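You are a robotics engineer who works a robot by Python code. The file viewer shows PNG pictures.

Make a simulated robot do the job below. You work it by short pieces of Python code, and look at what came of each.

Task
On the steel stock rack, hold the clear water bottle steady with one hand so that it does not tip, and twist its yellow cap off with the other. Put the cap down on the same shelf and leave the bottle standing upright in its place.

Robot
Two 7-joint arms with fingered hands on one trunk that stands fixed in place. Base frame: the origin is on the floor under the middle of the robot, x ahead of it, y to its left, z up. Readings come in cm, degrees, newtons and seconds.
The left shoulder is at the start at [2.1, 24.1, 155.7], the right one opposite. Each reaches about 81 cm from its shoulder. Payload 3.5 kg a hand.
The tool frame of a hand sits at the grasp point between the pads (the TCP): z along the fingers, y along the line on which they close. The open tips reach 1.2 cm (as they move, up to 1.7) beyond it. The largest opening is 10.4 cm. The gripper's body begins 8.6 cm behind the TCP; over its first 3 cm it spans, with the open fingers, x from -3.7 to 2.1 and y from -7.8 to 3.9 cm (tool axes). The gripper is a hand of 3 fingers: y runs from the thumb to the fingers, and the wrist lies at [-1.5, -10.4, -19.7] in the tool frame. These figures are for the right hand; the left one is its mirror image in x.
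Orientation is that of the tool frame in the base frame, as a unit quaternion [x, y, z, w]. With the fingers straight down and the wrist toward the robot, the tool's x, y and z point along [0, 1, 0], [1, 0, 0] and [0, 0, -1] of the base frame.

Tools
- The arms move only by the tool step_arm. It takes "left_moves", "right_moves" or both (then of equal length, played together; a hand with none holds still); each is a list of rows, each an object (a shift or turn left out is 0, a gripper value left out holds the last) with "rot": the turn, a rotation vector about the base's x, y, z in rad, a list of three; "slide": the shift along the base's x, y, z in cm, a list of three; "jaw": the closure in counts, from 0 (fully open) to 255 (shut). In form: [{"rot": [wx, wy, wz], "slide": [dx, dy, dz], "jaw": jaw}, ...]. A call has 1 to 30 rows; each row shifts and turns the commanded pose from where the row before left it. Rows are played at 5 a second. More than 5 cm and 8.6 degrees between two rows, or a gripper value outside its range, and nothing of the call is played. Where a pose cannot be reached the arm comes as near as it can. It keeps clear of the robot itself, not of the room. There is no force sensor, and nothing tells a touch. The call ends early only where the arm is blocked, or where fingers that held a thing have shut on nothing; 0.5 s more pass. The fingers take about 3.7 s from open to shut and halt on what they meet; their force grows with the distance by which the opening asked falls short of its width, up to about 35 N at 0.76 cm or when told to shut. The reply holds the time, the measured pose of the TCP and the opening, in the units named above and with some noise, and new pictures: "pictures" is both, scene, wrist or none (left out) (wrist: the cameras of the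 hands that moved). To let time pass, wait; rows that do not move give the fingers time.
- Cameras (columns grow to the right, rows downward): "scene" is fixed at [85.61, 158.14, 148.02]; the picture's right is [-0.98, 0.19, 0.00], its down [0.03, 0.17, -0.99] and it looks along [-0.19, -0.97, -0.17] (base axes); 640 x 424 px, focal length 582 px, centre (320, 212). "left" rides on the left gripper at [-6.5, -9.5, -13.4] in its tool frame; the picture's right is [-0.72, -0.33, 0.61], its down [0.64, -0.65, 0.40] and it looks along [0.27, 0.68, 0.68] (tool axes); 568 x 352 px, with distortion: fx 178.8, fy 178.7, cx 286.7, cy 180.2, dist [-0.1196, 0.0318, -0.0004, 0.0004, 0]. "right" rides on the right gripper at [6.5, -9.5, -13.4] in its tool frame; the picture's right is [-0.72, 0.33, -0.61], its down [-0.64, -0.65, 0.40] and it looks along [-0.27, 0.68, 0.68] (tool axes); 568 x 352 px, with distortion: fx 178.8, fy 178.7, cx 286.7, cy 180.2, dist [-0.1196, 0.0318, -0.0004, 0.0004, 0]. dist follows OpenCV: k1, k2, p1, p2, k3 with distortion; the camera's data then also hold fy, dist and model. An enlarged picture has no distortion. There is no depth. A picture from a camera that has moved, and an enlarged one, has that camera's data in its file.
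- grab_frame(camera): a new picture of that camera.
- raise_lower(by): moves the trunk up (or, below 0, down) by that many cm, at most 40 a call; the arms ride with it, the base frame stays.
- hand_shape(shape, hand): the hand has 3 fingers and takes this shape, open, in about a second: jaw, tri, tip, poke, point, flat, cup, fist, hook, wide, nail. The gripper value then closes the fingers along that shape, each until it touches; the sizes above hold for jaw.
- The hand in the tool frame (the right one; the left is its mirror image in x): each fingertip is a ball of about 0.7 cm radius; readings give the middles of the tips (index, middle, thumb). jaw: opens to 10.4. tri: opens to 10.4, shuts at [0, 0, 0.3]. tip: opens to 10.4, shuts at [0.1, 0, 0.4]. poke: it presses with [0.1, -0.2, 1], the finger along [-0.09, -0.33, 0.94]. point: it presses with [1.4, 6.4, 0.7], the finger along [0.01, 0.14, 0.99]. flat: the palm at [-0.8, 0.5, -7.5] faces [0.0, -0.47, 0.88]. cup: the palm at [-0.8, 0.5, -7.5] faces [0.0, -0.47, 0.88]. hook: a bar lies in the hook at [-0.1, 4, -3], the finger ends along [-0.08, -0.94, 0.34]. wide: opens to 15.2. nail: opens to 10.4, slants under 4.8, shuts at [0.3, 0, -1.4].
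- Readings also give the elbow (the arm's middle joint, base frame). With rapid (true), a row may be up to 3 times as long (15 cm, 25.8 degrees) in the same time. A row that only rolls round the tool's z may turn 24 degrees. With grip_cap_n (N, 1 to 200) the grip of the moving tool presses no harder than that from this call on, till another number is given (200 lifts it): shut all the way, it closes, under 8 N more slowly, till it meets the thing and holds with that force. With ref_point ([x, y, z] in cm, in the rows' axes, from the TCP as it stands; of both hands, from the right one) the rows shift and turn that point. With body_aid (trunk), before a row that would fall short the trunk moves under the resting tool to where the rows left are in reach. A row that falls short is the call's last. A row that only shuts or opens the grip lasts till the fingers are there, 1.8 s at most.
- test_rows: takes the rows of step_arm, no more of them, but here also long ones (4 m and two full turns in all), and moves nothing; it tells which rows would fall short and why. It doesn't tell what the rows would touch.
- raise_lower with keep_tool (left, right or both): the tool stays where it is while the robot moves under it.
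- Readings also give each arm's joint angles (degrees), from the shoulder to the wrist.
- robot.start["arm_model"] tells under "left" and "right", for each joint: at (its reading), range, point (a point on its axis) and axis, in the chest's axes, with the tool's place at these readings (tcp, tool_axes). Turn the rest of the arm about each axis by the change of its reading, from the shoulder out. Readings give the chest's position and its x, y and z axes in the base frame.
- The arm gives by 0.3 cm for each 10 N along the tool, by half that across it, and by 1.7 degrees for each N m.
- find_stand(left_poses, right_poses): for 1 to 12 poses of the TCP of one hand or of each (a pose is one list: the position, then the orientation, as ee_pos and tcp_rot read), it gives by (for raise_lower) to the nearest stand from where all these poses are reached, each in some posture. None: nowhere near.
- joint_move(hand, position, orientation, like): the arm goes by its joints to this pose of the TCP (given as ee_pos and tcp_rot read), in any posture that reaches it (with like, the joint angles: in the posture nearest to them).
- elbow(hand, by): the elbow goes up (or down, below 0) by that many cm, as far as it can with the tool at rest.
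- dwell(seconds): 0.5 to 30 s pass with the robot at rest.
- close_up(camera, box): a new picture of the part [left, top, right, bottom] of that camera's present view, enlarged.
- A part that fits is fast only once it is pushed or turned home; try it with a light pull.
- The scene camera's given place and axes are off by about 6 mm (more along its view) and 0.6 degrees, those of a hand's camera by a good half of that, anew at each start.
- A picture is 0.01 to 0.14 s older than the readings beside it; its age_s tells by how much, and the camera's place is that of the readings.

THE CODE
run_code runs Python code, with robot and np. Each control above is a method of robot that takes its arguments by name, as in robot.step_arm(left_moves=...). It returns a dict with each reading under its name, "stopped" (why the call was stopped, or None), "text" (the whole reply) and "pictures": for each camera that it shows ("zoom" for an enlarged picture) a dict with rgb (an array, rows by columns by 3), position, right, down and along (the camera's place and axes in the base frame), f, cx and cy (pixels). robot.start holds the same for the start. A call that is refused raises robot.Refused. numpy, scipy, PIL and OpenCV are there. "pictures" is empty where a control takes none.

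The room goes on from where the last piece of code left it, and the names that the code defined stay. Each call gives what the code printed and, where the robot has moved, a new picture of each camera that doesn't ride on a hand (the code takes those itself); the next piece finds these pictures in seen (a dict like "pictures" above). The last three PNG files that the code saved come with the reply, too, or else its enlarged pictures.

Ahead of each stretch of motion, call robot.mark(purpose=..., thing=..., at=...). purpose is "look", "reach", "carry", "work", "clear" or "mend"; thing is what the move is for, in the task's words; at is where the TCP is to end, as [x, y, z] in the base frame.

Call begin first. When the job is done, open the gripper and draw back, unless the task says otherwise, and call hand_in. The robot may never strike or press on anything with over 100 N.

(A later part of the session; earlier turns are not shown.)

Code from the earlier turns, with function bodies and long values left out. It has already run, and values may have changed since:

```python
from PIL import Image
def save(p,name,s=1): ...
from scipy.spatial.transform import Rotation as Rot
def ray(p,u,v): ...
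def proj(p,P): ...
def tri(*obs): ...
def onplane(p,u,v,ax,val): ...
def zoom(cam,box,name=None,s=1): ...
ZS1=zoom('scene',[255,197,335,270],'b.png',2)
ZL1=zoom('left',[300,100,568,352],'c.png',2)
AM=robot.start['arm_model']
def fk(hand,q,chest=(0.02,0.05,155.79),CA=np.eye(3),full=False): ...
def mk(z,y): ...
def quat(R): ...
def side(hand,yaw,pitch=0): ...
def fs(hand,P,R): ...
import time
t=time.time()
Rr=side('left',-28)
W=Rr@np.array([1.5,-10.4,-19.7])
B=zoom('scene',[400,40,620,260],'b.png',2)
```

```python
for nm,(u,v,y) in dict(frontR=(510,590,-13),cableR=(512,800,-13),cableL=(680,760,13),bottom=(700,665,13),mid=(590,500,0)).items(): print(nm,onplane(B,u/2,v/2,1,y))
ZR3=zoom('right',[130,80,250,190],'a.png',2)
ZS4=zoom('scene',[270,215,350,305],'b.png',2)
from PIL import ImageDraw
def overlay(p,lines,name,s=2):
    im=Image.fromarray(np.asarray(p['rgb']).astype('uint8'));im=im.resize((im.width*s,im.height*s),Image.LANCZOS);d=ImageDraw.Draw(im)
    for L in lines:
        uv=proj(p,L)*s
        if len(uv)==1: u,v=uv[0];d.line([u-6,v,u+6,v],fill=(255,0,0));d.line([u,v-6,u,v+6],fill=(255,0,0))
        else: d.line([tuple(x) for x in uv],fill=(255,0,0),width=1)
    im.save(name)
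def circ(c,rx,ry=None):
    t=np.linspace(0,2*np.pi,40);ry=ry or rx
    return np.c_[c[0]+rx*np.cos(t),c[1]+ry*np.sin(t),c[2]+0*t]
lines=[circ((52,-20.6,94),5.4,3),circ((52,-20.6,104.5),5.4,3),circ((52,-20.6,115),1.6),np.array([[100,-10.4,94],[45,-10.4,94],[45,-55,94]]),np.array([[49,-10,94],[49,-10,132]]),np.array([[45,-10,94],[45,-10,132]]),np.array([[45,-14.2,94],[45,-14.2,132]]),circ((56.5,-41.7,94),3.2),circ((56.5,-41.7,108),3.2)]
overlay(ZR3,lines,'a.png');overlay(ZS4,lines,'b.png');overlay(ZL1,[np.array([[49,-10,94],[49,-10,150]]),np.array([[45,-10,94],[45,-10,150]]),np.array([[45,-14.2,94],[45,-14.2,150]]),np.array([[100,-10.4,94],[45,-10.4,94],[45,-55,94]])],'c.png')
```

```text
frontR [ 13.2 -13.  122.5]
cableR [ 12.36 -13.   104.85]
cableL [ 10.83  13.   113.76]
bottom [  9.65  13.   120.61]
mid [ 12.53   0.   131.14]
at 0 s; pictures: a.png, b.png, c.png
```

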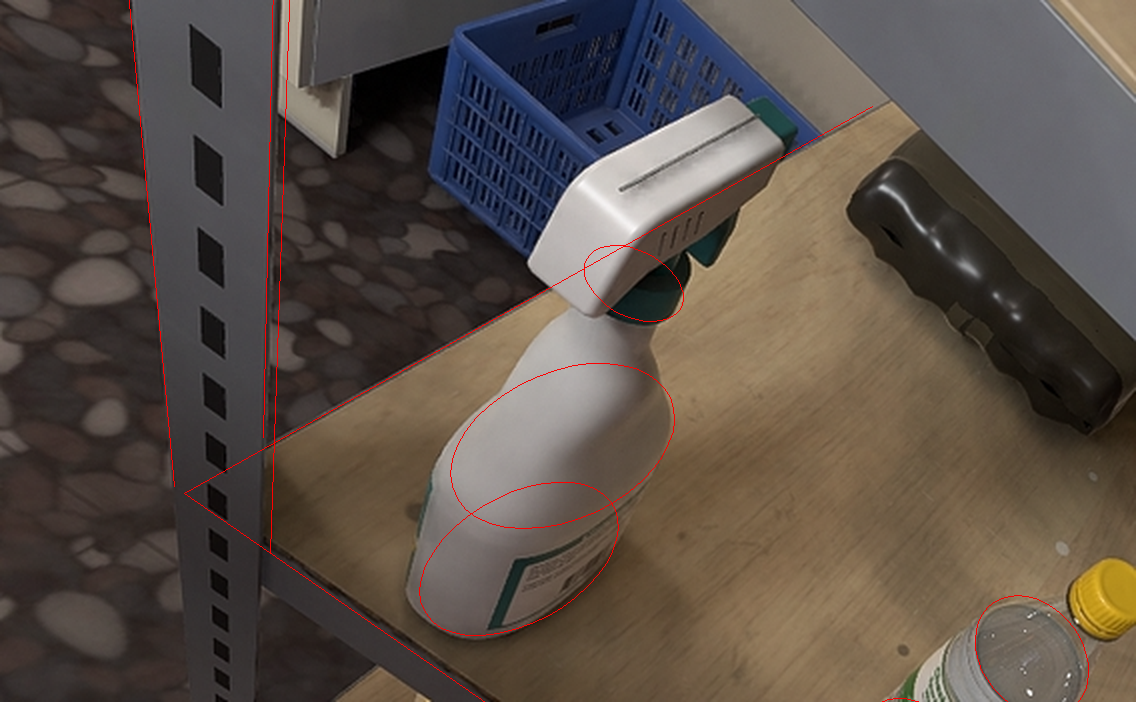

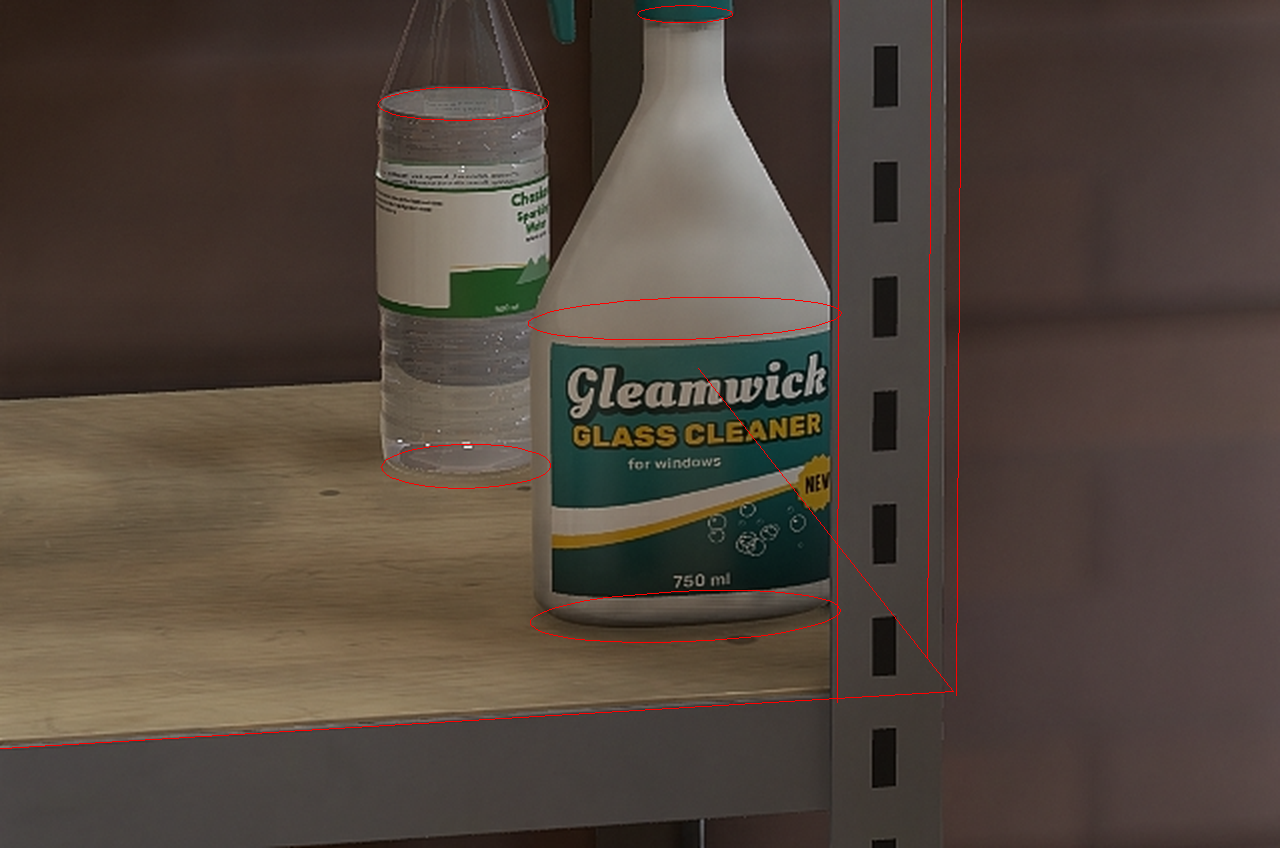

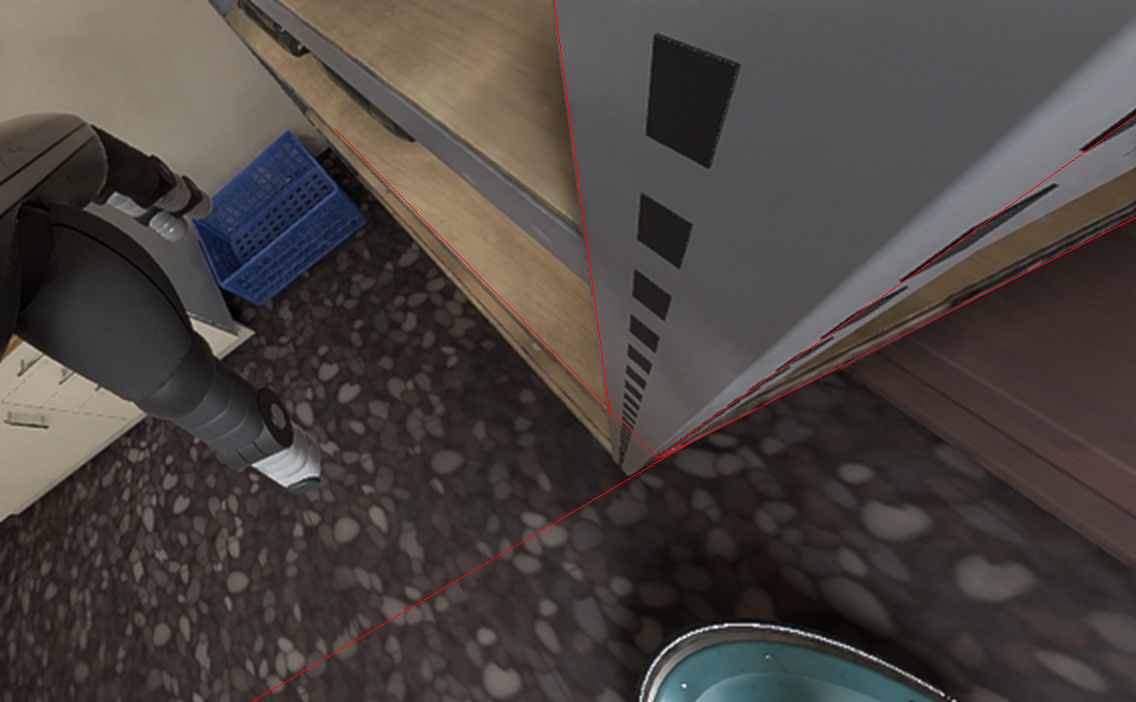

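```python
def Rx(a):c,s=np.cos(a),np.sin(a);return np.array([[1,0,0],[0,c,-s],[0,s,c]])
def Ry(a):c,s=np.cos(a),np.sin(a);return np.array([[c,0,s],[0,1,0],[-s,0,c]])
def Rz(a):c,s=np.cos(a),np.sin(a);return np.array([[c,-s,0],[s,c,0],[0,0,1]])
G={}
for h in('left','right'):
    P,T,pts,axs=fk(h,[0]*7,chest=(0,0,0),full=True)
    U,_,Vt=np.linalg.svd(T);T=U@Vt
    G[h]=dict(T0=T,S=pts[1],u=pts[3]-pts[1],f=pts[5]-pts[3],w=T.T@(pts[5]-P),sg=1 if h=='left' else -1,rng=np.array(AM[h]['range']))
    print(G[h]['u'].round(2),G[h]['f'].round(2),G[h]['w'].round(2))
def ik(h,P,R,chest,CA=np.eye(3),sw=np.arange(-40,141,5)):
    g=G[h];sg=g['sg'];c=np.array(chest,float)
    Pl=CA.T@(np.array(P)-c);Rl=CA.T@R
    W=Pl+Rl@g['w']-g['S'];d=np.linalg.norm(W)
    u=g['u']*[1,0,1];f=g['f']*[1,0,1];lu=np.linalg.norm(u);lf=np.linalg.norm(f)
    cb=(d*d-lu*lu-lf*lf)/(2*lu*lf)
    if abs(cb)>1: return []
    off=np.arctan2(u[0],-u[2])+np.arctan2(-f[0],-f[2])
    q4=np.arccos(cb)+off
    w0=u+Ry(-q4)@f;a0=w0/np.linalg.norm(w0);e0=u-a0*(u@a0);e0/=np.linalg.norm(e0)
    F0=np.c_[a0,e0,np.cross(a0,e0)]
    a=W/d;out=np.array([0,sg,0.]);out-=a*(out@a);out/=np.linalg.norm(out);dn=np.cross(out,a)*sg
    res=[]
    for s in sw:
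        e=dn*np.cos(np.radians(s))+out*np.sin(np.radians(s))
        M=np.c_[a,e,np.cross(a,e)]@F0.T
        b=np.arcsin(-M[1,2]);aa=np.arctan2(M[0,2],M[2,2]);cc=np.arctan2(M[1,0],M[1,1])
        N=(M@Ry(-q4)).T@Rl@g['T0'].T
        for fl in(1,-1):
            be=fl*np.arccos(np.clip(N[2,2],-1,1));al=np.arctan2(fl*N[1,2],fl*N[0,2]);ga=np.arctan2(fl*N[2,1],-fl*N[2,0])
            q=np.degrees([-aa,sg*b,sg*cc,q4,sg*al,-be,sg*ga])
            mg=min((q-g['rng'][:,0]).min(),(g['rng'][:,1]-q).min())
            res.append(dict(q=q,sw=s,mg=mg,E=CA@(g['S']+M@u)+c,W=CA@(g['S']+W)+c,S=CA@g['S']+c,fl=fl,a4=CA@M[:,1],a6=CA@(M@Ry(-q4)@Rz(al))[:,1]))
    return res
CH0=np.array([0.02,0.05,155.79]);CA0=np.array(robot.start['chest axes']).T
Rd=mk([0,0,-1],[1,0,0])
for h in('left','right'):
    rs=ik(h,robot.start[h+'_ee_pos'],Rd,CH0,CA0,sw=np.arange(-40,141,1))
    b=min(rs,key=lambda r:np.abs(r['q']-robot.start[h+'_joint angles']).sum());print(b['sw'],b['q'].round(1),b['E'].round(1))
BOX=dict(post1=([45,-14.2,0],[49.2,-10,200]),post2=([44.6,-55.3,0],[49.2,-51,200]),shelf=([45,-55,90],[140,-10.3,94]),upper=([45,-55,132.3],[140,-10.3,136.5]),
 spray=([46.4,-23.7,94],[57.5,-17.4,107]),sprayn=([48.3,-22.8,107],[55.7,-18.3,111]),sprayh=([47.8,-22.4,111],[57.8,-18.8,122]),wall=([-100,-100,0],[200,-56,250]),parcel=([87,-42,94],[115,-17,102]))
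def sdf(Ps,box):
    lo,hi=np.array(box[0]),np.array(box[1]);q=np.maximum(lo-Ps,Ps-hi)
    return np.linalg.norm(np.maximum(q,0),axis=1)+np.minimum(q.max(1),0)
def handsph(h,P,R,w=10.4,tips=True,cam=True):
    t=w/2+.7
    L=[(0,-t*.8-.6,-2.5,1.0),(0,-t*.45-1.6,-5.9,1.3),(0,-3,-9.5,1.7),(1,t+.5,-1.5,1),(-1.4,t+.5,-1.5,1),(1.2,t*.6+2.7,-4.5,1.2),(-1.6,t*.6+2.7,-4.5,1.2),(1.2,3,-8.7,1.4),(-1.6,3,-8.7,1.4),(.4,-.3,-10.8,2.1),(-1.6,-.3,-10.8,2.1),(-1,-5,-12.5,3),(-1.5,-6.8,-15.3,3.8),(-1.5,-8.6,-17.5,3.8)]
    if cam: L+=[(6.5,-9.5,-13.4,1.5)]
    if tips: L+=[(0,-t,.3,.75),(.6,t,.3,.75),(-1.1,t,.4,.75)]
    L=np.array(L,float)
    if h=='left':L[:,0]*=-1
    return np.c_[L[:,:3]@R.T+np.array(P),L[:,3]]
def armsph(r):
    L=[np.r_[r['W']+k*2*r['a6'],3.7] for k in(-1,1)]+[np.r_[r['E']+k*2.5*r['a4'],5] for k in(-1,1)]
    L+=[np.r_[r['E']+(r['W']-r['E'])*t,4.3] for t in np.linspace(.1,.9,7)]+[np.r_[r['S']+(r['E']-r['S'])*t,4.8] for t in (.5,.7,.85)]
    return np.array(L)
def clear(S,skip=()):
    return min(((float((sdf(S[:,:3],b)-S[:,3]).min()),k) for k,b in BOX.items() if k not in skip))
def top(psi,phi=0):
    # tool y at heading psi, tool z down, leaned by phi about tool y
    return Rz(np.radians(psi))@Rd@Ry(np.radians(phi))
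out=[]
for zs in (135,130,125,120,115):
  for phi in (-30,-20,0,20,30):
    best={}
    for reg,pl in dict(side=[(x,-13.7) for x in (53,54,55,56,58,60,62)],front=[(48.3,y) for y in(-26,-27,-28,-29,-30,-32)]).items():
      for (x,y) in pl:
        for psi in range(-150,31,10):
            R=top(psi,phi);P=np.array([x,y,95.2])
            rs=[r for r in ik('left',P,R,[0,0,zs],sw=np.arange(10,91,10)) if r['mg']>1 and r['q'][3]>25]
            if not rs: continue
            ch=clear(handsph('left',P,R,5),skip=('shelf',))
            c=max((min(ch,clear(armsph(r))),r['sw'],round(r['mg']),round(r['q'][3])) for r in rs)
            if reg not in best or c[0][0]>best[reg][0][0][0]: best[reg]=(c,x,y,psi)
    print(zs,phi,{k:(round(v[0][0][0],1),v[0][0][1],v[0][1:],v[1:]) for k,v in best.items()})
```

```text
[ 2.870e+00  1.000e-02 -3.016e+01] [ -2.86  -0.   -27.84] [  1.51 -10.45 -19.73]
[  2.87  -0.   -30.16] [-2.880e+00  1.000e-02 -2.784e+01] [ -1.52 -10.45 -19.72]
31 [  60.1   -4.6  -40.9   82.6   11.9 -102.9   42.4] [ 29.   19.8 142.7]
41 [ -6.9  47.8  26.1 134.6  51.8 -93.5  18.1] [  2.2 -47.2 136.3]
135 -30 {'side': (0.2, 'post1', (np.int64(90), 13, 27), (53, -13.7, -30))}
135 -20 {'side': (-0.1, 'post1', (np.int64(90), 16, 45), (53, -13.7, -20))}
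135 0 {'side': (-1.8, 'spray', (np.int64(90), 8, 31), (53, -13.7, -50))}
135 20 {'side': (-2.4, 'post1', (np.int64(90), 11, 34), (53, -13.7, -90))}
135 30 {'side': (-1.9, 'post1', (np.int64(90), 11, 30), (55, -13.7, -100))}
130 -30 {'side': (0.5, 'post1', (np.int64(90), 17, 38), (54, -13.7, -30)), 'front': (-4.3, 'spray', (np.int64(90), 2, 42), (48.3, -26, -10))}
130 -20 {'side': (-0.1, 'post1', (np.int64(90), 20, 56), (53, -13.7, -20))}
130 0 {'side': (-1.0, 'post1', (np.int64(90), 5, 28), (56, -13.7, -40))}
130 20 {'side': (-2.0, 'spray', (np.int64(90), 10, 30), (54, -13.7, -100))}
130 30 {'side': (-1.6, 'post1', (np.int64(90), 13, 34), (55, -13.7, -110))}
125 -30 {'side': (1.8, 'post1', (np.int64(90), 8, 26), (62, -13.7, 0)), 'front': (-4.3, 'spray', (np.int64(90), 3, 52), (48.3, -26, 0))}
125 -20 {'side': (-0.1, 'post1', (np.int64(90), 23, 62), (53, -13.7, -20))}
125 0 {'side': (-1.0, 'post1', (np.int64(90), 10, 39), (56, -13.7, -40))}
125 20 {'side': (-1.9, 'spray', (np.int64(90), 9, 35), (58, -13.7, -70))}
125 30 {'side': (-1.5, 'spray', (np.int64(90), 15, 38), (56, -13.7, -110))}
120 -30 {'side': (1.8, 'post1', (np.int64(90), 13, 37), (62, -13.7, 0)), 'front': (-3.8, 'spray', (np.int64(90), 2, 54), (48.3, -27, 0))}
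120 -20 {'side': (-0.1, 'post1', (np.int64(90), 24, 66), (53, -13.7, -20))}
120 0 {'side': (-1.0, 'post1', (np.int64(90), 12, 44), (56, -13.7, -40))}
120 20 {'side': (-1.8, 'spray', (np.int64(90), 12, 34), (54, -13.7, -110))}
120 30 {'side': (-1.1, 'spray', (np.int64(90), 11, 28), (56, -13.7, -120)), 'front': (-2.2, 'post1', (np.int64(80), 2, 46), (48.3, -26, -100))}
115 -30 {'side': (2.1, 'post1', (np.int64(90), 12, 31), (62, -13.7, -10)), 'front': (-3.8, 'spray', (np.int64(90), 1, 59), (48.3, -26, 10))}
115 -20 {'side': (-0.1, 'post1', (np.int64(90), 24, 68), (53, -13.7, -20)), 'front': (-4.3, 'spray', (np.int64(90), 1, 43), (48.3, -26, -30))}
115 0 {'side': (-1.0, 'post1', (np.int64(90), 13, 46), (56, -13.7, -40))}
115 20 {'side': (-1.7, 'post1', (np.int64(90), 9, 26), (53, -13.7, -120))}
115 30 {'side': (-1.1, 'spray', (np.int64(90), 13, 32), (56, -13.7, -120)), 'front': (-1.6, 'spray', (np.int64(90), 1, 52), (48.3, -26, -90))}
at 0 s; pictures: none, as the robot has not moved
```

```python
def chest_for(by):
    if by>-45: return np.array([0,0,155.8+by]),np.eye(3)
    a=np.radians((-45-by)*1.2);sx=2+0.76*(-45-by)
    CA=Ry(a);return np.array([sx,0,155.8+by])-CA@[2,0,0],CA
for by in (-38,-44,-52,-60):
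  c0,CA=chest_for(by)
  for phi in (-60,-45,-30,-15,0):
    best=None
    for (x,y) in [(x,-14.5) for x in (54,60,62,63,64,66,68)]:
        for psi in range(-90,41,10):
            R=top(psi,phi);P=np.array([x,y,95.2])
            rs=[r for r in ik('left',P,R,c0,CA,sw=[40]) if r['mg']>1 and r['q'][3]>28]
            if not rs: continue
            ch=clear(handsph('left',P,R,5),skip=('shelf',))
            c=max((min(ch,clear(armsph(r))),round(r['mg']),round(r['q'][3])) for r in rs)
            if best is None or c[0][0]>best[0][0][0]: best=(c,x,y,psi)
    print(by,phi,best)
print()
for dz in (-5,-20,-32):
  for (x,y) in ((32,-5),(34,5),(38,10)):
    for phi in (0,-20,-35):
        s=''
        for psi in range(-220,221,10):
            rs=[r for r in ik('left',[x,y,dz],top(psi,phi),[0,0,0],sw=np.arange(20,111,10)) if r['mg']>4 and r['fl']==1 and r['W'][0]>19]
            if not rs: s+='.';continue
            cl=clear(np.r_[handsph('left',[x,y,117],top(psi,phi),4),armsph(rs[0])+[0,0,117,0]])[0]
            s+=('x' if cl<2 else str(min(9,rs[0]['sw']//10)))
        print(dz,(x,y),phi,'\t',s[:22]+'|'+s[22:])
```

```text
-38 -60 (((4.843600125765586, 'post1'), 10, 33), 66, -14.5, 10)
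-38 -45 (((3.506129015988047, 'spray'), 9, 30), 64, -14.5, 0)
-38 -30 (((1.5470718165939141, 'post1'), 6, 36), 62, -14.5, 0)
-38 -15 (((-0.8675873307952457, 'post1'), 11, 56), 54, -14.5, -30)
-38 0 (((-2.610470458833526, 'spray'), 7, 49), 54, -14.5, -50)
-44 -60 (((4.843600125765586, 'post1'), 13, 43), 66, -14.5, 10)
-44 -45 (((3.6929242938549436, 'post1'), 7, 33), 66, -14.5, 10)
-44 -30 (((1.8258194541791068, 'post1'), 4, 30), 63, -14.5, 0)
-44 -15 (((-0.8675873307952457, 'post1'), 11, 56), 54, -14.5, -30)
-44 0 (((-2.610470458833526, 'spray'), 7, 49), 54, -14.5, -50)
-52 -60 (((7.22370180094815, 'spray'), 15, 37), 68, -14.5, -10)
-52 -45 (((7.2502245113444435, 'spray'), 10, 30), 68, -14.5, -10)
-52 -30 (((4.88269281605738, 'spray'), 8, 35), 66, -14.5, -10)
-52 -15 (((2.411726300941524, 'post1'), 4, 36), 63, -14.5, -20)
-52 0 (((-1.7857711722954832, 'post1'), 4, 38), 60, -14.5, -50)
-60 -60 (((7.549758643574492, 'spray'), 20, 52), 68, -14.5, -20)
-60 -45 (((7.584612293093953, 'spray'), 16, 47), 68, -14.5, -20)
-60 -30 (((6.5182435772027425, 'spray'), 10, 39), 68, -14.5, -20)
-60 -15 (((4.432385533583614, 'spray'), 5, 32), 66, -14.5, -30)
-60 0 (((2.5878244032466267, 'post1'), 3, 29), 62, -14.5, -70)

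-5 (32, -5) 0 	 ...xxx6544333333344566|78899999.........xxx654
-5 (32, -5) -20 	 .......xx6443322223345|667..9...............xx
-5 (32, -5) -35 	 .........x654322222233|46.....................
-5 (34, 5) 0 	 ...9987655444334445567|78899999.........998765
-5 (34, 5) -20 	 .......987654433333445|6678899..............98
-5 (34, 5) -35 	 .........9865433322233|........99.............
-5 (38, 10) 0 	 .....99876554444445566|78899999...........9987
-5 (38, 10) -20 	 ........99765544333445|56788999..............9
-5 (38, 10) -35 	 ...........87544333333|44...9...9.............
-20 (32, -5) 0 	 xxxxxx6544332222334678|999999........xxxxxx654
-20 (32, -5) -20 	 .....xxxx5443222222234|689................xxxx
-20 (32, -5) -35 	 ........xx643322222222|22....................x
-20 (34, 5) 0 	 9999876654443333334567|8999999.....99999987665
-20 (34, 5) -20 	 ...999987655433322223.|...99............999987
-20 (34, 5) -35 	 .......99876543222222.|.....................99
-20 (38, 10) 0 	 9999987665443333333456|78999999......999998766
-20 (38, 10) -20 	 .....99987654433222222|356899.............9998
-20 (38, 10) -35 	 .........9875443222222|2......................
-32 (32, -5) 0 	 xxxxx65443222222222222|229..........xxxxxx6544
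-32 (32, -5) -20 	 ......xxx4432222222222|222.................xxx
-32 (32, -5) -35 	 .........x543222222222|22.....................
-32 (34, 5) 0 	 9998876554332222222222|2229.......999999887655
-32 (34, 5) -20 	 .xx9998765543222222222|222222.........xx999876
-32 (34, 5) -35 	 ......x997654322222222|222.....2...........x99
-32 (38, 10) 0 	 9999876654332222222222|22299999....99999987665
-32 (38, 10) -20 	 ..99999876543322222222|2222222.........9999987
-32 (38, 10) -35 	 ........99764322222222|222222222.............9
at 0 s; pictures: none, as the robot has not moved
```

```python
def rowsof(poses):
    return [dict(slide=(np.array(b[0])-np.array(a[0])).round(4).tolist(),rot=Rot.from_matrix(b[1]@a[1].T).as_rotvec().round(6).tolist()) for a,b in zip(poses[:-1],poses[1:])]
CUR={h:(np.array(robot.start[h+'_ee_pos']),Rd.copy()) for h in('left','right')}
for (x,y) in ((34,5),(38,8)):
 for phi,p0 in ((0,-150),(-15,-140),(-30,-110),(-45,-90)):
  for zc in (137,125):
    c=np.array([x,y,zc])
    ps=list(range(p0,111,10))
    poses=[CUR['left']]+[(c,top(p,phi)) for p in ps]
    r=robot.test_rows(left_moves=rowsof(poses));print((x,y),phi,p0,zc,r['text'][:420]);
print(r.keys())
```

```text
(34, 5) 0 -150 137 every row is in reach
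left fingertips at the last pose, as now bent (base frame): [[32.6, 10.6, 136.7], [31.0, 10.1, 136.6], [36.0, -0.6, 136.8]]
(34, 5) 0 -150 125 left hand would fall short: row 24, 25, 26, 27 (row 24: joint 6, 7 at its end (1 is at the shoulder); short by 0.2 cm and 7.0 degrees; another posture of the arm reaches the last pose; with body_aid the robot looks for a place from which the rows are in reach)
left fingertips at the last pose, as now bent (base frame): [[32.6, 10.6, 124.7], [31.0, 10.1, 124.6], [36.0, -0.6, 124.8]]
(34, 5) -15 -140 137 left hand would fall short: row 21, 22, 23, 24, 25, 26 (row 21: joint 6, 7 at its end (1 is at the shoulder); short by 0.1 cm and 5.0 degrees; another posture of the arm reaches the last pose; with body_aid the robot looks for a place from which the rows are in reach)
left fingertips at the last pose, as now bent (base frame): [[32.6, 10.6, 136.8], [31.1, 10.2, 136.3], [36.1, -0.6, 136.8]]
(34, 5) -15 -140 125 left hand would fall short: row 21, 22, 23, 24, 25, 26 (row 21: joint 6, 7 at its end (1 is at the shoulder); short by 0.1 cm and 4.0 degrees; another posture of the arm reaches the last pose; with body_aid the robot looks for a place from which the rows are in reach)
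left fingertips at the last pose, as now bent (base frame): [[32.6, 10.6, 124.8], [31.1, 10.2, 124.3], [36.1, -0.6, 124.8]]
(34, 5) -30 -110 137 left hand would fall short: row 13, 14, 15, 16, 17, 18, 19, 20, 21, 22, 23 (row 13: joint 4 at its end (1 is at the shoulder); short by 0.3 cm and 12.0 degrees; another posture of the arm reaches the last pose; with body_aid the robot looks for a place from which the rows are in reach)
left fingertips at the last pose, as now bent (base frame): [[32.7, 10.6, 137.0], [31.3, 10.2, 136.1], [36.1, -0.6, 136.8]]
(34, 5) -30 -110 125 left hand would fall short: row 16, 17, 18, 19, 20, 21, 22, 23 (row 16: the arm would meet the robot's body; short by 0.0 cm and 6.0 degrees; another posture of the arm reaches the last pose; with body_aid the robot looks for a place from which the rows are in reach)
left fingertips at the last pose, as now bent (base frame): [[32.7, 10.6, 125.0], [31.3, 10.2, 124.1], [36.1, -0.6, 124.8]]
(34, 5) -45 -90 137 left hand would fall short: row 10, 11, 12, 13, 14, 15, 16, 17, 18, 19, 20, 21 (row 10: joint 4 at its end (1 is at the shoulder); short by 0.1 cm and 4.0 degrees; another posture of the arm reaches the last pose; with body_aid the robot looks for a place from which the rows are in reach)
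left fingertips at the last pose, as now bent (base frame): [[32.6, 10.6, 137.2], [31.5, 10.3, 135.9], [36.2, -0.5, 136.8]]
(34, 5) -45 -90 125 left hand would fall short: row 14, 15, 16, 17, 18, 19, 20, 21 (row 14: the arm would meet the robot's body; short by 0.0 cm and 9.0 degrees; another posture of the arm reaches the last pose; with body_aid the robot looks for a place from which the rows are in reach)
left fingertips at the last pose, as now bent (base frame): [[32.6, 10.6, 125.2], [31.5, 10.3, 123.9], [36.2, -0.5, 124.8]]
(38, 8) 0 -150 137 every row is in reach
left fingertips at the last pose, as now bent (base frame): [[36.6, 13.6, 136.7], [35.0, 13.1, 136.6], [40.0, 2.4, 136.8]]
(38, 8) 0 -150 125 left hand would fall short: row 25, 26, 27 (row 25: joint 6, 7 at its end (1 is at the shoulder); short by 0.1 cm and 5.0 degrees; another posture of the arm reaches the last pose; with body_aid the robot looks for a place from which the rows are in reach)
left fingertips at the last pose, as now bent (base frame): [[36.6, 13.6, 124.7], [35.0, 13.1, 124.6], [40.0, 2.4, 124.8]]
(38, 8) -15 -140 137 left hand would fall short: row 22, 23, 24, 25, 26 (row 22: joint 6, 7 at its end (1 is at the shoulder); short by 0.1 cm and 4.0 degrees; another posture of the arm reaches the last pose; with body_aid the robot looks for a place from which the rows are in reach)
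left fingertips at the last pose, as now bent (base frame): [[36.6, 13.6, 136.8], [35.1, 13.2, 136.3], [40.1, 2.4, 136.8]]
(38, 8) -15 -140 125 left hand would fall short: row 23, 24, 25, 26 (row 23: joint 6, 7 at its end (1 is at the shoulder); short by 0.2 cm and 12.0 degrees; another posture of the arm reaches the last pose; with body_aid the robot looks for a place from which the rows are in reach)
left fingertips at the last pose, as now bent (base frame): [[36.6, 13.6, 124.8], [35.1, 13.2, 124.3], [40.1, 2.4, 124.8]]
(38, 8) -30 -110 137 left hand would fall short: row 18, 19, 20, 21, 22, 23 (row 18: joint 6, 7 at its end (1 is at the shoulder); short by 0.1 cm and 5.0 degrees; another posture of the arm reaches the last pose; with body_aid the robot looks for a place from which the rows are in reach)
left fingertips at the last pose, as now bent (base frame): [[36.7, 13.6, 137.0], [35.3, 13.2, 136.1], [40.1, 2.4, 136.8]]
(38, 8) -30 -110 125 left hand would fall short: row 20, 21, 22, 23 (row 20: the arm would meet the robot's body; short by 0.0 cm and 8.0 degrees; another posture of the arm reaches the last pose; with body_aid the robot looks for a place from which the rows are in reach)
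left fingertips at the last pose, as now bent (base frame): [[36.7, 13.6, 125.0], [35.3, 13.2, 124.1], [40.1, 2.4, 124.8]]
(38, 8) -45 -90 137 left hand would fall short: row 12, 13, 14, 15, 16, 17, 18, 19, 20, 21 (row 12: joint 4 at its end (1 is at the shoulder); short by 0.2 cm and 6.0 degrees; another posture of the arm reaches the last pose; with body_aid the robot looks for a place from which the rows are in reach)
left fingertips at the last pose, as now bent (base frame): [[36.6, 13.6, 137.2], [35.5, 13.3, 135.9], [40.2, 2.5, 136.8]]
(38, 8) -45 -90 125 left hand would fall short: row 19, 20, 21 (row 19: the arm would meet the robot's body; short by 0.0 cm and 4.0 degrees; another posture of the arm reaches the last pose; with body_aid the robot looks for a place from which the rows are in reach)
left fingertips at the last pose, as now bent (base frame): [[36.6, 13.6, 125.2], [35.5, 13.3, 123.9], [40.2, 2.5, 124.8]]
dict_keys(['stopped', 'text', 'left hand would fall short', 'left fingertips at the last pose, as now bent (base frame)', 'pictures'])
at 0 s; pictures: scene
```

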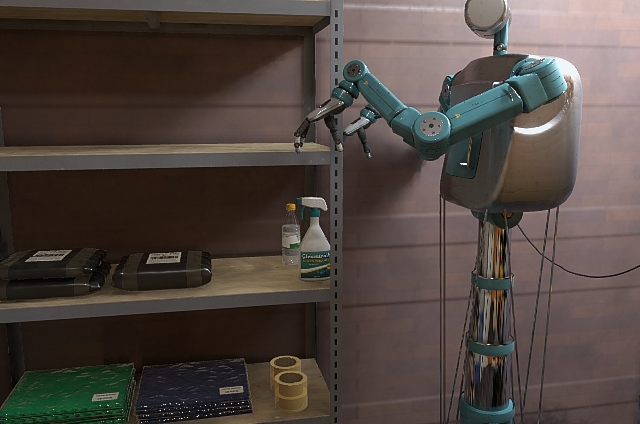

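```python
from scipy.interpolate import CubicSpline, PchipInterpolator
from scipy.spatial.transform import Slerp, RotationSpline
ST=dict(robot.start)
def upd(r,show=True):
    ST.update({k:v for k,v in r.items() if k not in('pictures','text')})
    if show: print(r['text'])
    if r['stopped']: print('STOPPED',r['stopped'])
    return r
def meas(h): return np.array(ST[h+'_ee_pos']),Rot.from_quat(ST[h+'_tcp_rot']).as_matrix()
def chest(): return np.array(ST['chest position']),np.array(ST['chest axes']).T
robot.mark(purpose='reach',thing='clear water bottle',at=[57.5,-41.7,104])
r=upd(robot.raise_lower(by=-20))
```

```text
time_s: 3.0
left_ee_pos: [54.11, -0.02, 118.46]
left_tcp_rot: [0.707, 0.707, 0.0, 0.0]
left_width: 10.35
left_shape: jaw
left_fingertips: [[-0.5, 5.79, 0.28], [1.16, 5.86, 0.41], [0.0, -5.93, 0.15]]
left_joint angles: [55.6, -11.6, -31.3, 86.5, -1.1, -106.5, 32.9]
left_elbow: [28.45, 16.56, 120.05]
right_ee_pos: [34.38, -39.19, 113.04]
right_tcp_rot: [0.707, 0.707, 0.0, -0.001]
right_width: 10.32
right_shape: jaw
right_fingertips: [[0.54, 5.79, 0.29], [-1.1, 5.92, 0.43], [0.02, -5.87, 0.12]]
right_joint angles: [-10.7, 50.6, 30.0, 137.1, 54.4, -91.0, 20.4]
right_elbow: [2.04, -48.48, 117.56]
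trunk travel left (down, up): [-45.1, 30.3]
chest position: [1.42, 0.05, 135.69]
chest axes: [[0.9993, 0.0, -0.0386], [0.0, 1.0, -0.0001], [0.0386, 0.0001, 0.9993]]
at 3 s; pictures: scene
```

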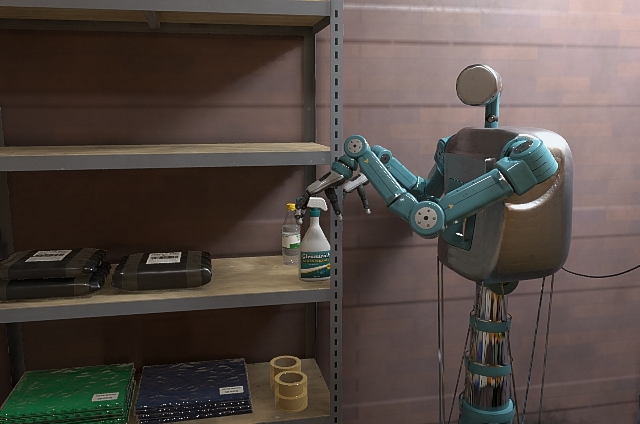

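```python
R1=robot.grab_frame(camera='right')['pictures']['right']
def zoomat(cam,p,P,rad,name=None,s=2):
    uv=proj(p,P)[0];H,W=p['rgb'].shape[:2]
    box=[max(0,uv[0]-rad*1.6),max(0,uv[1]-rad),min(W,uv[0]+rad*1.6),min(H,uv[1]+rad)]
    return zoom(cam,[int(round(b)) for b in box],name,s)
BL=lambda x,y,z:[circ((x,y,z),3.2),circ((x,y,z+6.4),3.23),circ((x,y,z+11.3),3.23),circ((x,y,z+21.7),1.57),circ((x,y,z+20.45),1.57)]
overlay(R1,BL(56.5,-41.7,94),'a.png')
ZR4=zoomat('right',R1,[56.5,-41.7,107],45);overlay(ZR4,BL(56.5,-41.7,94),'b.png')
L1=robot.grab_frame(camera='left')['pictures']['left'];save(L1,'c.png',2)
```

```text
at 3 s; pictures: a.png, b.png, c.png
```

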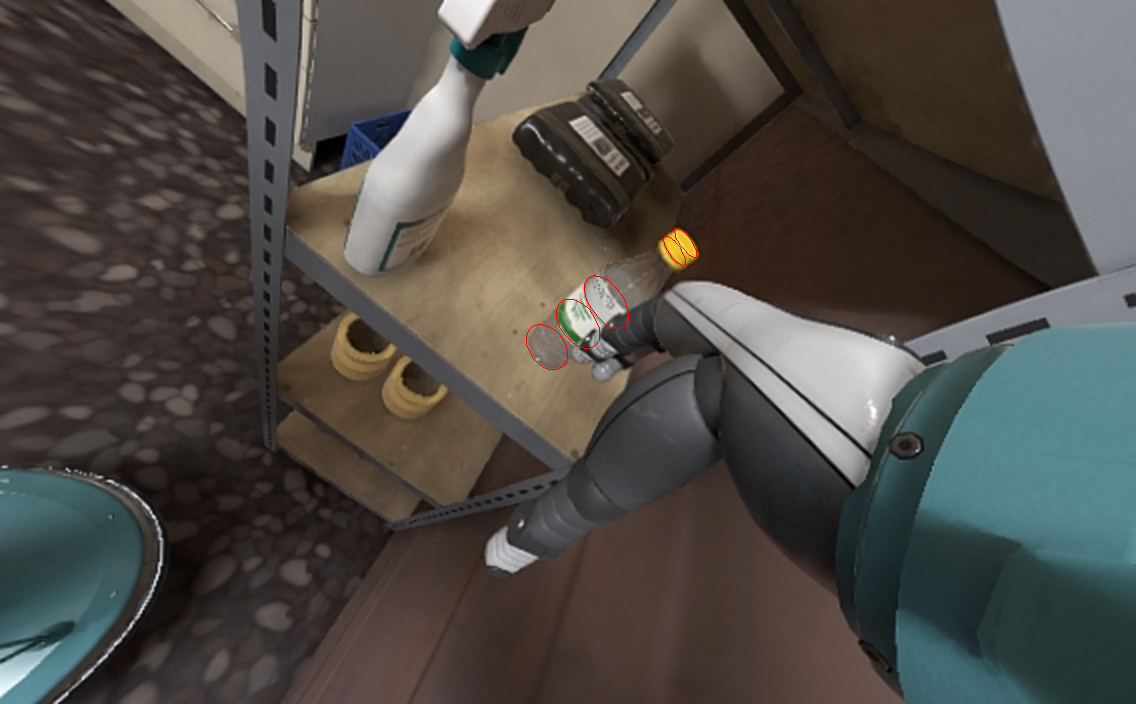

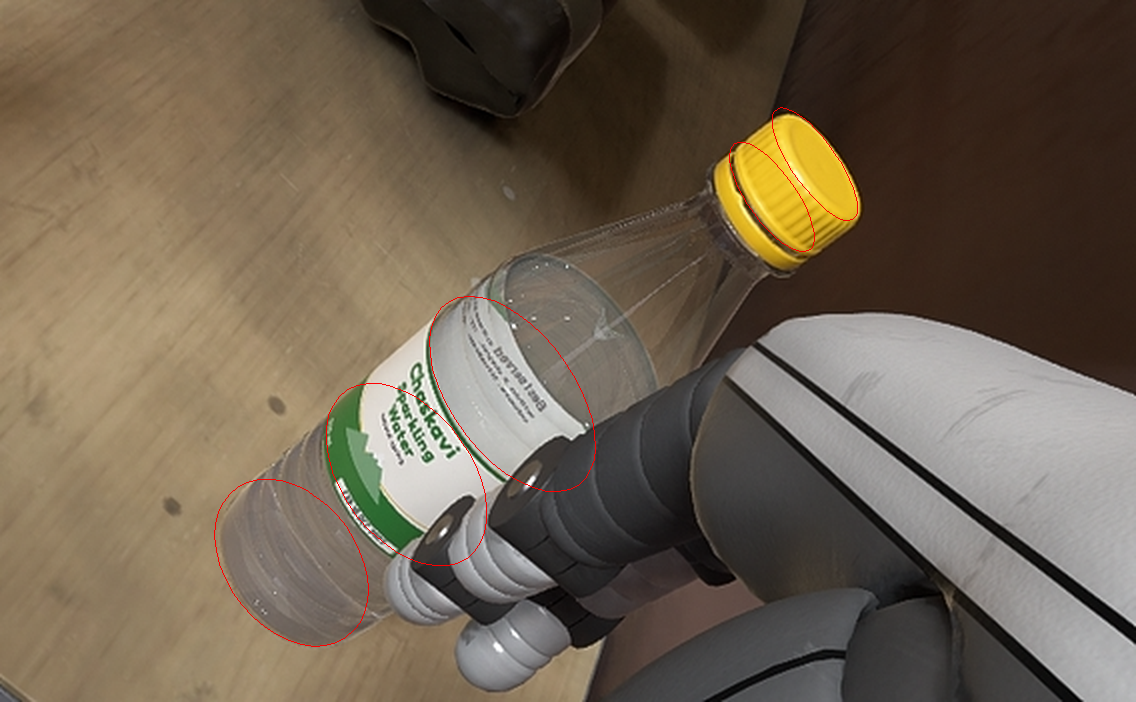

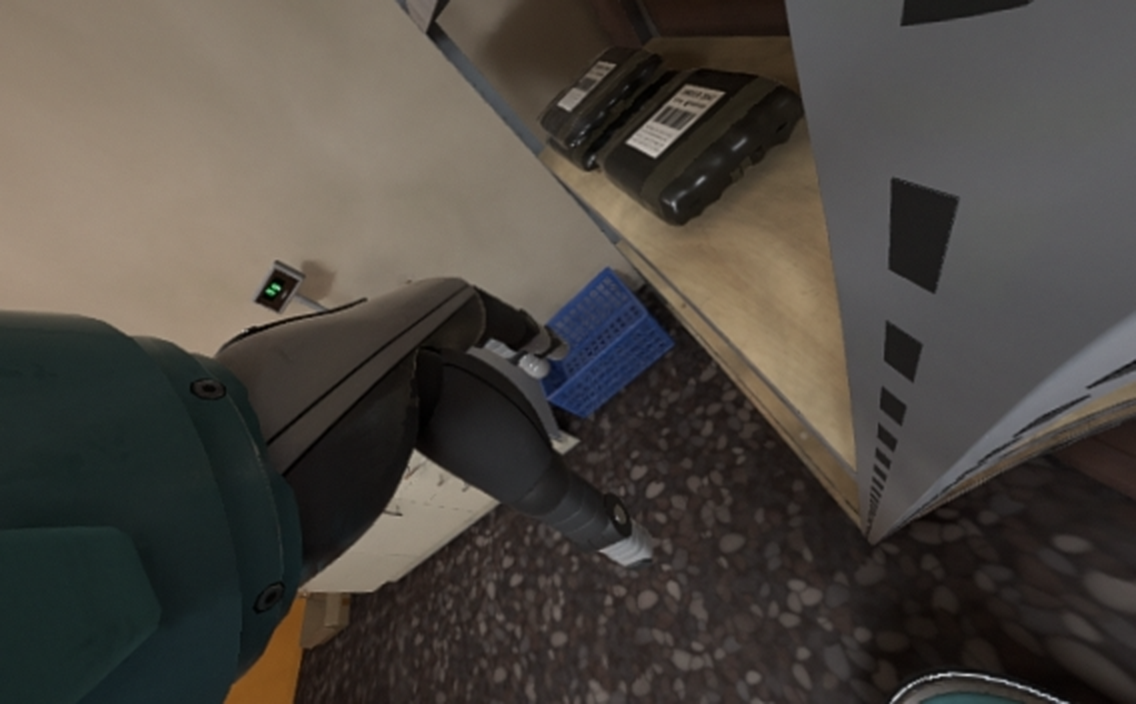

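```python
def curve(keys):
    Ps=np.array([k[0] for k in keys],float);Rs=Rot.from_matrix(np.array([k[1] for k in keys]))
    d=np.hypot(np.linalg.norm(np.diff(Ps,axis=0),axis=1),0.4*np.degrees((Rs[1:]*Rs[:-1].inv()).magnitude()))+1e-6
    s=np.r_[0,np.cumsum(d)]/d.sum()
    fp=PchipInterpolator(s,Ps);fr=RotationSpline(s,Rs) if len(keys)>2 else Slerp(s,Rs)
    return lambda t:(fp(t),fr(np.clip(t,0,1)).as_matrix())
def pcurve(keys,fR,wr=0.4):
    K=np.array(keys,float);D=np.diff(K,axis=0);D[:,3:]*=wr
    d=np.linalg.norm(D,axis=1)**.8+1e-6;s=np.r_[0,np.cumsum(d)]/d.sum();f=PchipInterpolator(s,K)
    def g(t): v=f(t);return v[:3],fR(*v[3:])
    return g
def timed(f,v=3.,w=7.,n=None,ein=3,eout=3):
    ts=np.linspace(0,1,301);ps=[f(t) for t in ts]
    Ps=np.array([p[0] for p in ps]);Rs=Rot.from_matrix(np.array([p[1] for p in ps]))
    d=((np.linalg.norm(np.diff(Ps,axis=0),axis=1)/v)**4+(np.degrees((Rs[1:]*Rs[:-1].inv()).magnitude())/w)**4)**.25+1e-9
    s=np.r_[0,np.cumsum(d)]
    def prof(n):
        i=np.arange(n);return np.minimum(1,np.minimum((i+1)/(ein+1),(n-i)/(eout+1)))
    if n is None:
        n=1
        while prof(n).sum()<s[-1]: n+=1
    u=np.r_[0,np.cumsum(prof(n))];u=u/u[-1]*s[-1]
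    return [f(t) for t in np.interp(u,s,ts)]
def check(h,poses,sws=(20,40,60),w=10.4,skip=(),extra=None,ch=None):
    c0,CA=ch or chest()
    for i,(P,R) in enumerate(poses):
        hs=handsph(h,P,R,w)
        if extra: hs=np.r_[hs,extra(P,R)]
        c=clear(hs,skip);s=f'{i} {P.round(1)} hand {c[0]:.1f} {c[1]}'
        rs=[r for r in ik(h,P,R,c0,CA,sw=sws) if r['fl']==1]
        if rs: s+=f" W {rs[0]['W'].round(0)}"
        for r in rs:
            c=clear(armsph(r),skip);s+=f" | sw{r['sw']} mg {r['mg']:.0f} {c[0]:.1f} {c[1]}"
        if rs: s+=' '+str(rs[len(rs)//2]['q'].round(0))
        print(s)
def swivel(h):
    c0,CA=chest();P,R=meas(h);rs=ik(h,P,R,c0,CA,sw=np.arange(-60,141,1))
    b=min(rs,key=lambda r:np.abs(r['q']-ST[h+'_joint angles']).sum());return int(b['sw']),b['fl'],clear(armsph(b))
def play(left=None,right=None,ljaw=None,rjaw=None,show=True,**kw):
    a={}
    for h,ps,jw in(('left',left,ljaw),('right',right,rjaw)):
        if ps is None: continue
        rows=rowsof(ps)
        if jw is not None:
            for row,j in zip(rows,np.broadcast_to(jw,len(rows))): row['jaw']=int(j)
        a[h+'_moves']=rows
    r=upd(robot.step_arm(**a,**kw),show)
    for h,ps in(('left',left),('right',right)):
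        if ps is not None:
            CUR[h]=ps[-1];P,R=meas(h)
            print(h,'err',(P-ps[-1][0]).round(2),np.degrees(Rot.from_matrix(R@ps[-1][1].T).as_rotvec()).round(1),'swivel',swivel(h))
    return r
CUR={h:(meas(h)[0],Rd.copy()) for h in('left','right')}
sr=lambda yaw,p=0:side('right',yaw,p)
pr=timed(curve([CUR['right'],([45.5,-39.3,104],sr(-5))]),w=8)
check('right',pr)
print(robot.test_rows(right_moves=rowsof(pr))['text'])
```

```text
0 [ 34.4 -39.2 113. ] hand 9.8 post2 W [ 24. -41. 133.] | sw20 mg 6 8.4 wall | sw40 mg 7 2.6 wall | sw60 mg 7 -1.3 wall [ -7.  47.  30. 137.  53. -95.  17.]
1 [ 34.6 -39.2 112.9] hand 9.5 post2 W [ 24. -41. 132.] | sw20 mg 7 8.3 wall | sw40 mg 7 2.6 wall | sw60 mg 7 -1.3 wall [ -9.  46.  31. 137.  53. -93.  19.]
2 [ 34.9 -39.2 112.6] hand 9.1 post2 W [ 23. -41. 132.] | sw20 mg 6 8.3 wall | sw40 mg 6 2.7 wall | sw60 mg 6 -1.2 wall [-13.  46.  32. 138.  52. -88.  21.]
3 [ 35.4 -39.2 112.2] hand 8.5 post2 W [ 22. -41. 130.] | sw20 mg 6 8.2 wall | sw40 mg 6 2.7 wall | sw60 mg 6 -1.2 wall [-18.  46.  34. 138.  51. -81.  26.]
4 [ 36.1 -39.2 111.6] hand 7.8 post2 W [ 22. -42. 128.] | sw20 mg 6 8.2 wall | sw40 mg 6 2.7 wall | sw60 mg 6 -1.1 wall [-24.  46.  35. 138.  48. -71.  32.]
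5 [ 36.8 -39.2 111.1] hand 7.2 post2 W [ 21. -42. 127.] | sw20 mg 6 8.2 wall | sw40 mg 6 2.7 wall | sw60 mg 6 -1.1 wall [-30.  46.  34. 138.  43. -61.  40.]
6 [ 37.5 -39.2 110.5] hand 6.6 post2 W [ 20. -41. 124.] | sw20 mg 7 8.2 wall | sw40 mg 7 2.6 wall | sw60 mg 7 -1.2 wall [-35.  46.  33. 137.  36. -52.  50.]
7 [ 38.2 -39.2 109.9] hand 6.2 post2 W [ 20. -41. 122.] | sw20 mg 7 8.3 wall | sw40 mg 7 2.6 wall | sw60 mg 7 -1.4 wall [-38.  47.  30. 137.  26. -44.  63.]
8 [ 38.9 -39.2 109.4] hand 5.8 post2 W [ 19. -40. 120.] | sw20 mg 9 8.5 wall | sw40 mg 9 2.6 wall | sw60 mg 9 -1.5 wall [-40.  47.  25. 135.  13. -39.  79.]
9 [ 39.6 -39.2 108.8] hand 5.5 post2 W [ 19. -39. 118.] | sw20 mg 10 8.8 wall | sw40 mg 10 2.7 wall | sw60 mg 10 -1.5 wall [-39.  47.  20. 134.  -3. -36.  97.]
10 [ 40.3 -39.2 108.2] hand 5.2 post2 W [ 19. -38. 116.] | sw20 mg 12 9.2 wall | sw40 mg 12 3.0 wall | sw60 mg 12 -1.4 wall [-38.  47.  14. 132. -19. -36. 115.]
11 [ 41.  -39.3 107.7] hand 4.9 post2 W [ 20. -37. 114.] | sw20 mg 15 9.7 wall | sw40 mg 15 3.4 wall | sw60 mg 15 -1.0 wall [-35.  46.   8. 129. -32. -39. 131.]
12 [ 41.7 -39.3 107.1] hand 4.6 post2 W [ 20. -36. 112.] | sw20 mg 18 10.4 wall | sw40 mg 18 4.0 wall | sw60 mg 11 -0.5 wall [-31.  45.   1. 126. -43. -43. 144.]
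13 [ 42.4 -39.3 106.5] hand 4.5 post2 W [ 21. -34. 110.] | sw20 mg 21 11.2 wall | sw40 mg 17 4.7 wall | sw60 mg 4 0.3 wall [-27.  43.  -5. 123. -51. -47. 155.]
14 [ 43.1 -39.3 106. ] hand 4.4 post2 W [ 22. -33. 108.] | sw20 mg 22 12.1 wall | sw40 mg 8 5.7 wall | sw60 mg -3 1.3 wall [-22.  41. -10. 119. -58. -53. 164.]
15 [ 43.8 -39.3 105.4] hand 4.3 post2 W [ 23. -31. 106.] | sw20 mg 10 13.1 wall | sw40 mg 0 6.8 wall | sw60 mg -6 2.4 wall [-17.  39. -15. 115. -62. -58. 172.]
16 [ 44.5 -39.3 104.8] hand 4.4 post2 W [ 24. -30. 104.] | sw20 mg 0 14.1 wall | sw40 mg -7 8.0 wall | sw60 mg -0 3.8 wall [-13.  36. -20. 110. -65. -63. 179.]
17 [ 45.  -39.3 104.4] hand 4.5 post2 W [ 25. -28. 103.] | sw20 mg -6 15.0 wall | sw40 mg -4 9.0 wall | sw60 mg 4 4.9 wall [  -9.   34.  -23.  107.  -67.  -67. -176.]
18 [ 45.3 -39.3 104.1] hand 4.5 post2 W [ 26. -28. 103.] | sw20 mg -6 15.5 wall | sw40 mg -0 9.7 wall | sw60 mg 7 5.6 wall [  -7.   33.  -25.  104.  -68.  -70. -172.]
19 [ 45.5 -39.3 104. ] hand 4.6 post2 W [ 27. -27. 102.] | sw20 mg -4 15.7 shelf | sw40 mg 1 10.0 wall | sw60 mg 9 6.0 wall [  -6.   32.  -25.  103.  -68.  -71. -171.]
right hand would fall short: row 15 (row 15: the arm would meet the robot's body; short by 0.7 cm and 6.0 degrees; another posture of the arm reaches the last pose; with body_aid the robot looks for a place from which the rows are in reach)
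right fingertips at the last pose, as now bent (base frame): [[45.3, -45.2, 104.6], [45.4, -45.3, 102.9], [46.2, -33.5, 104.0]]
at 3 s; pictures: scene
```

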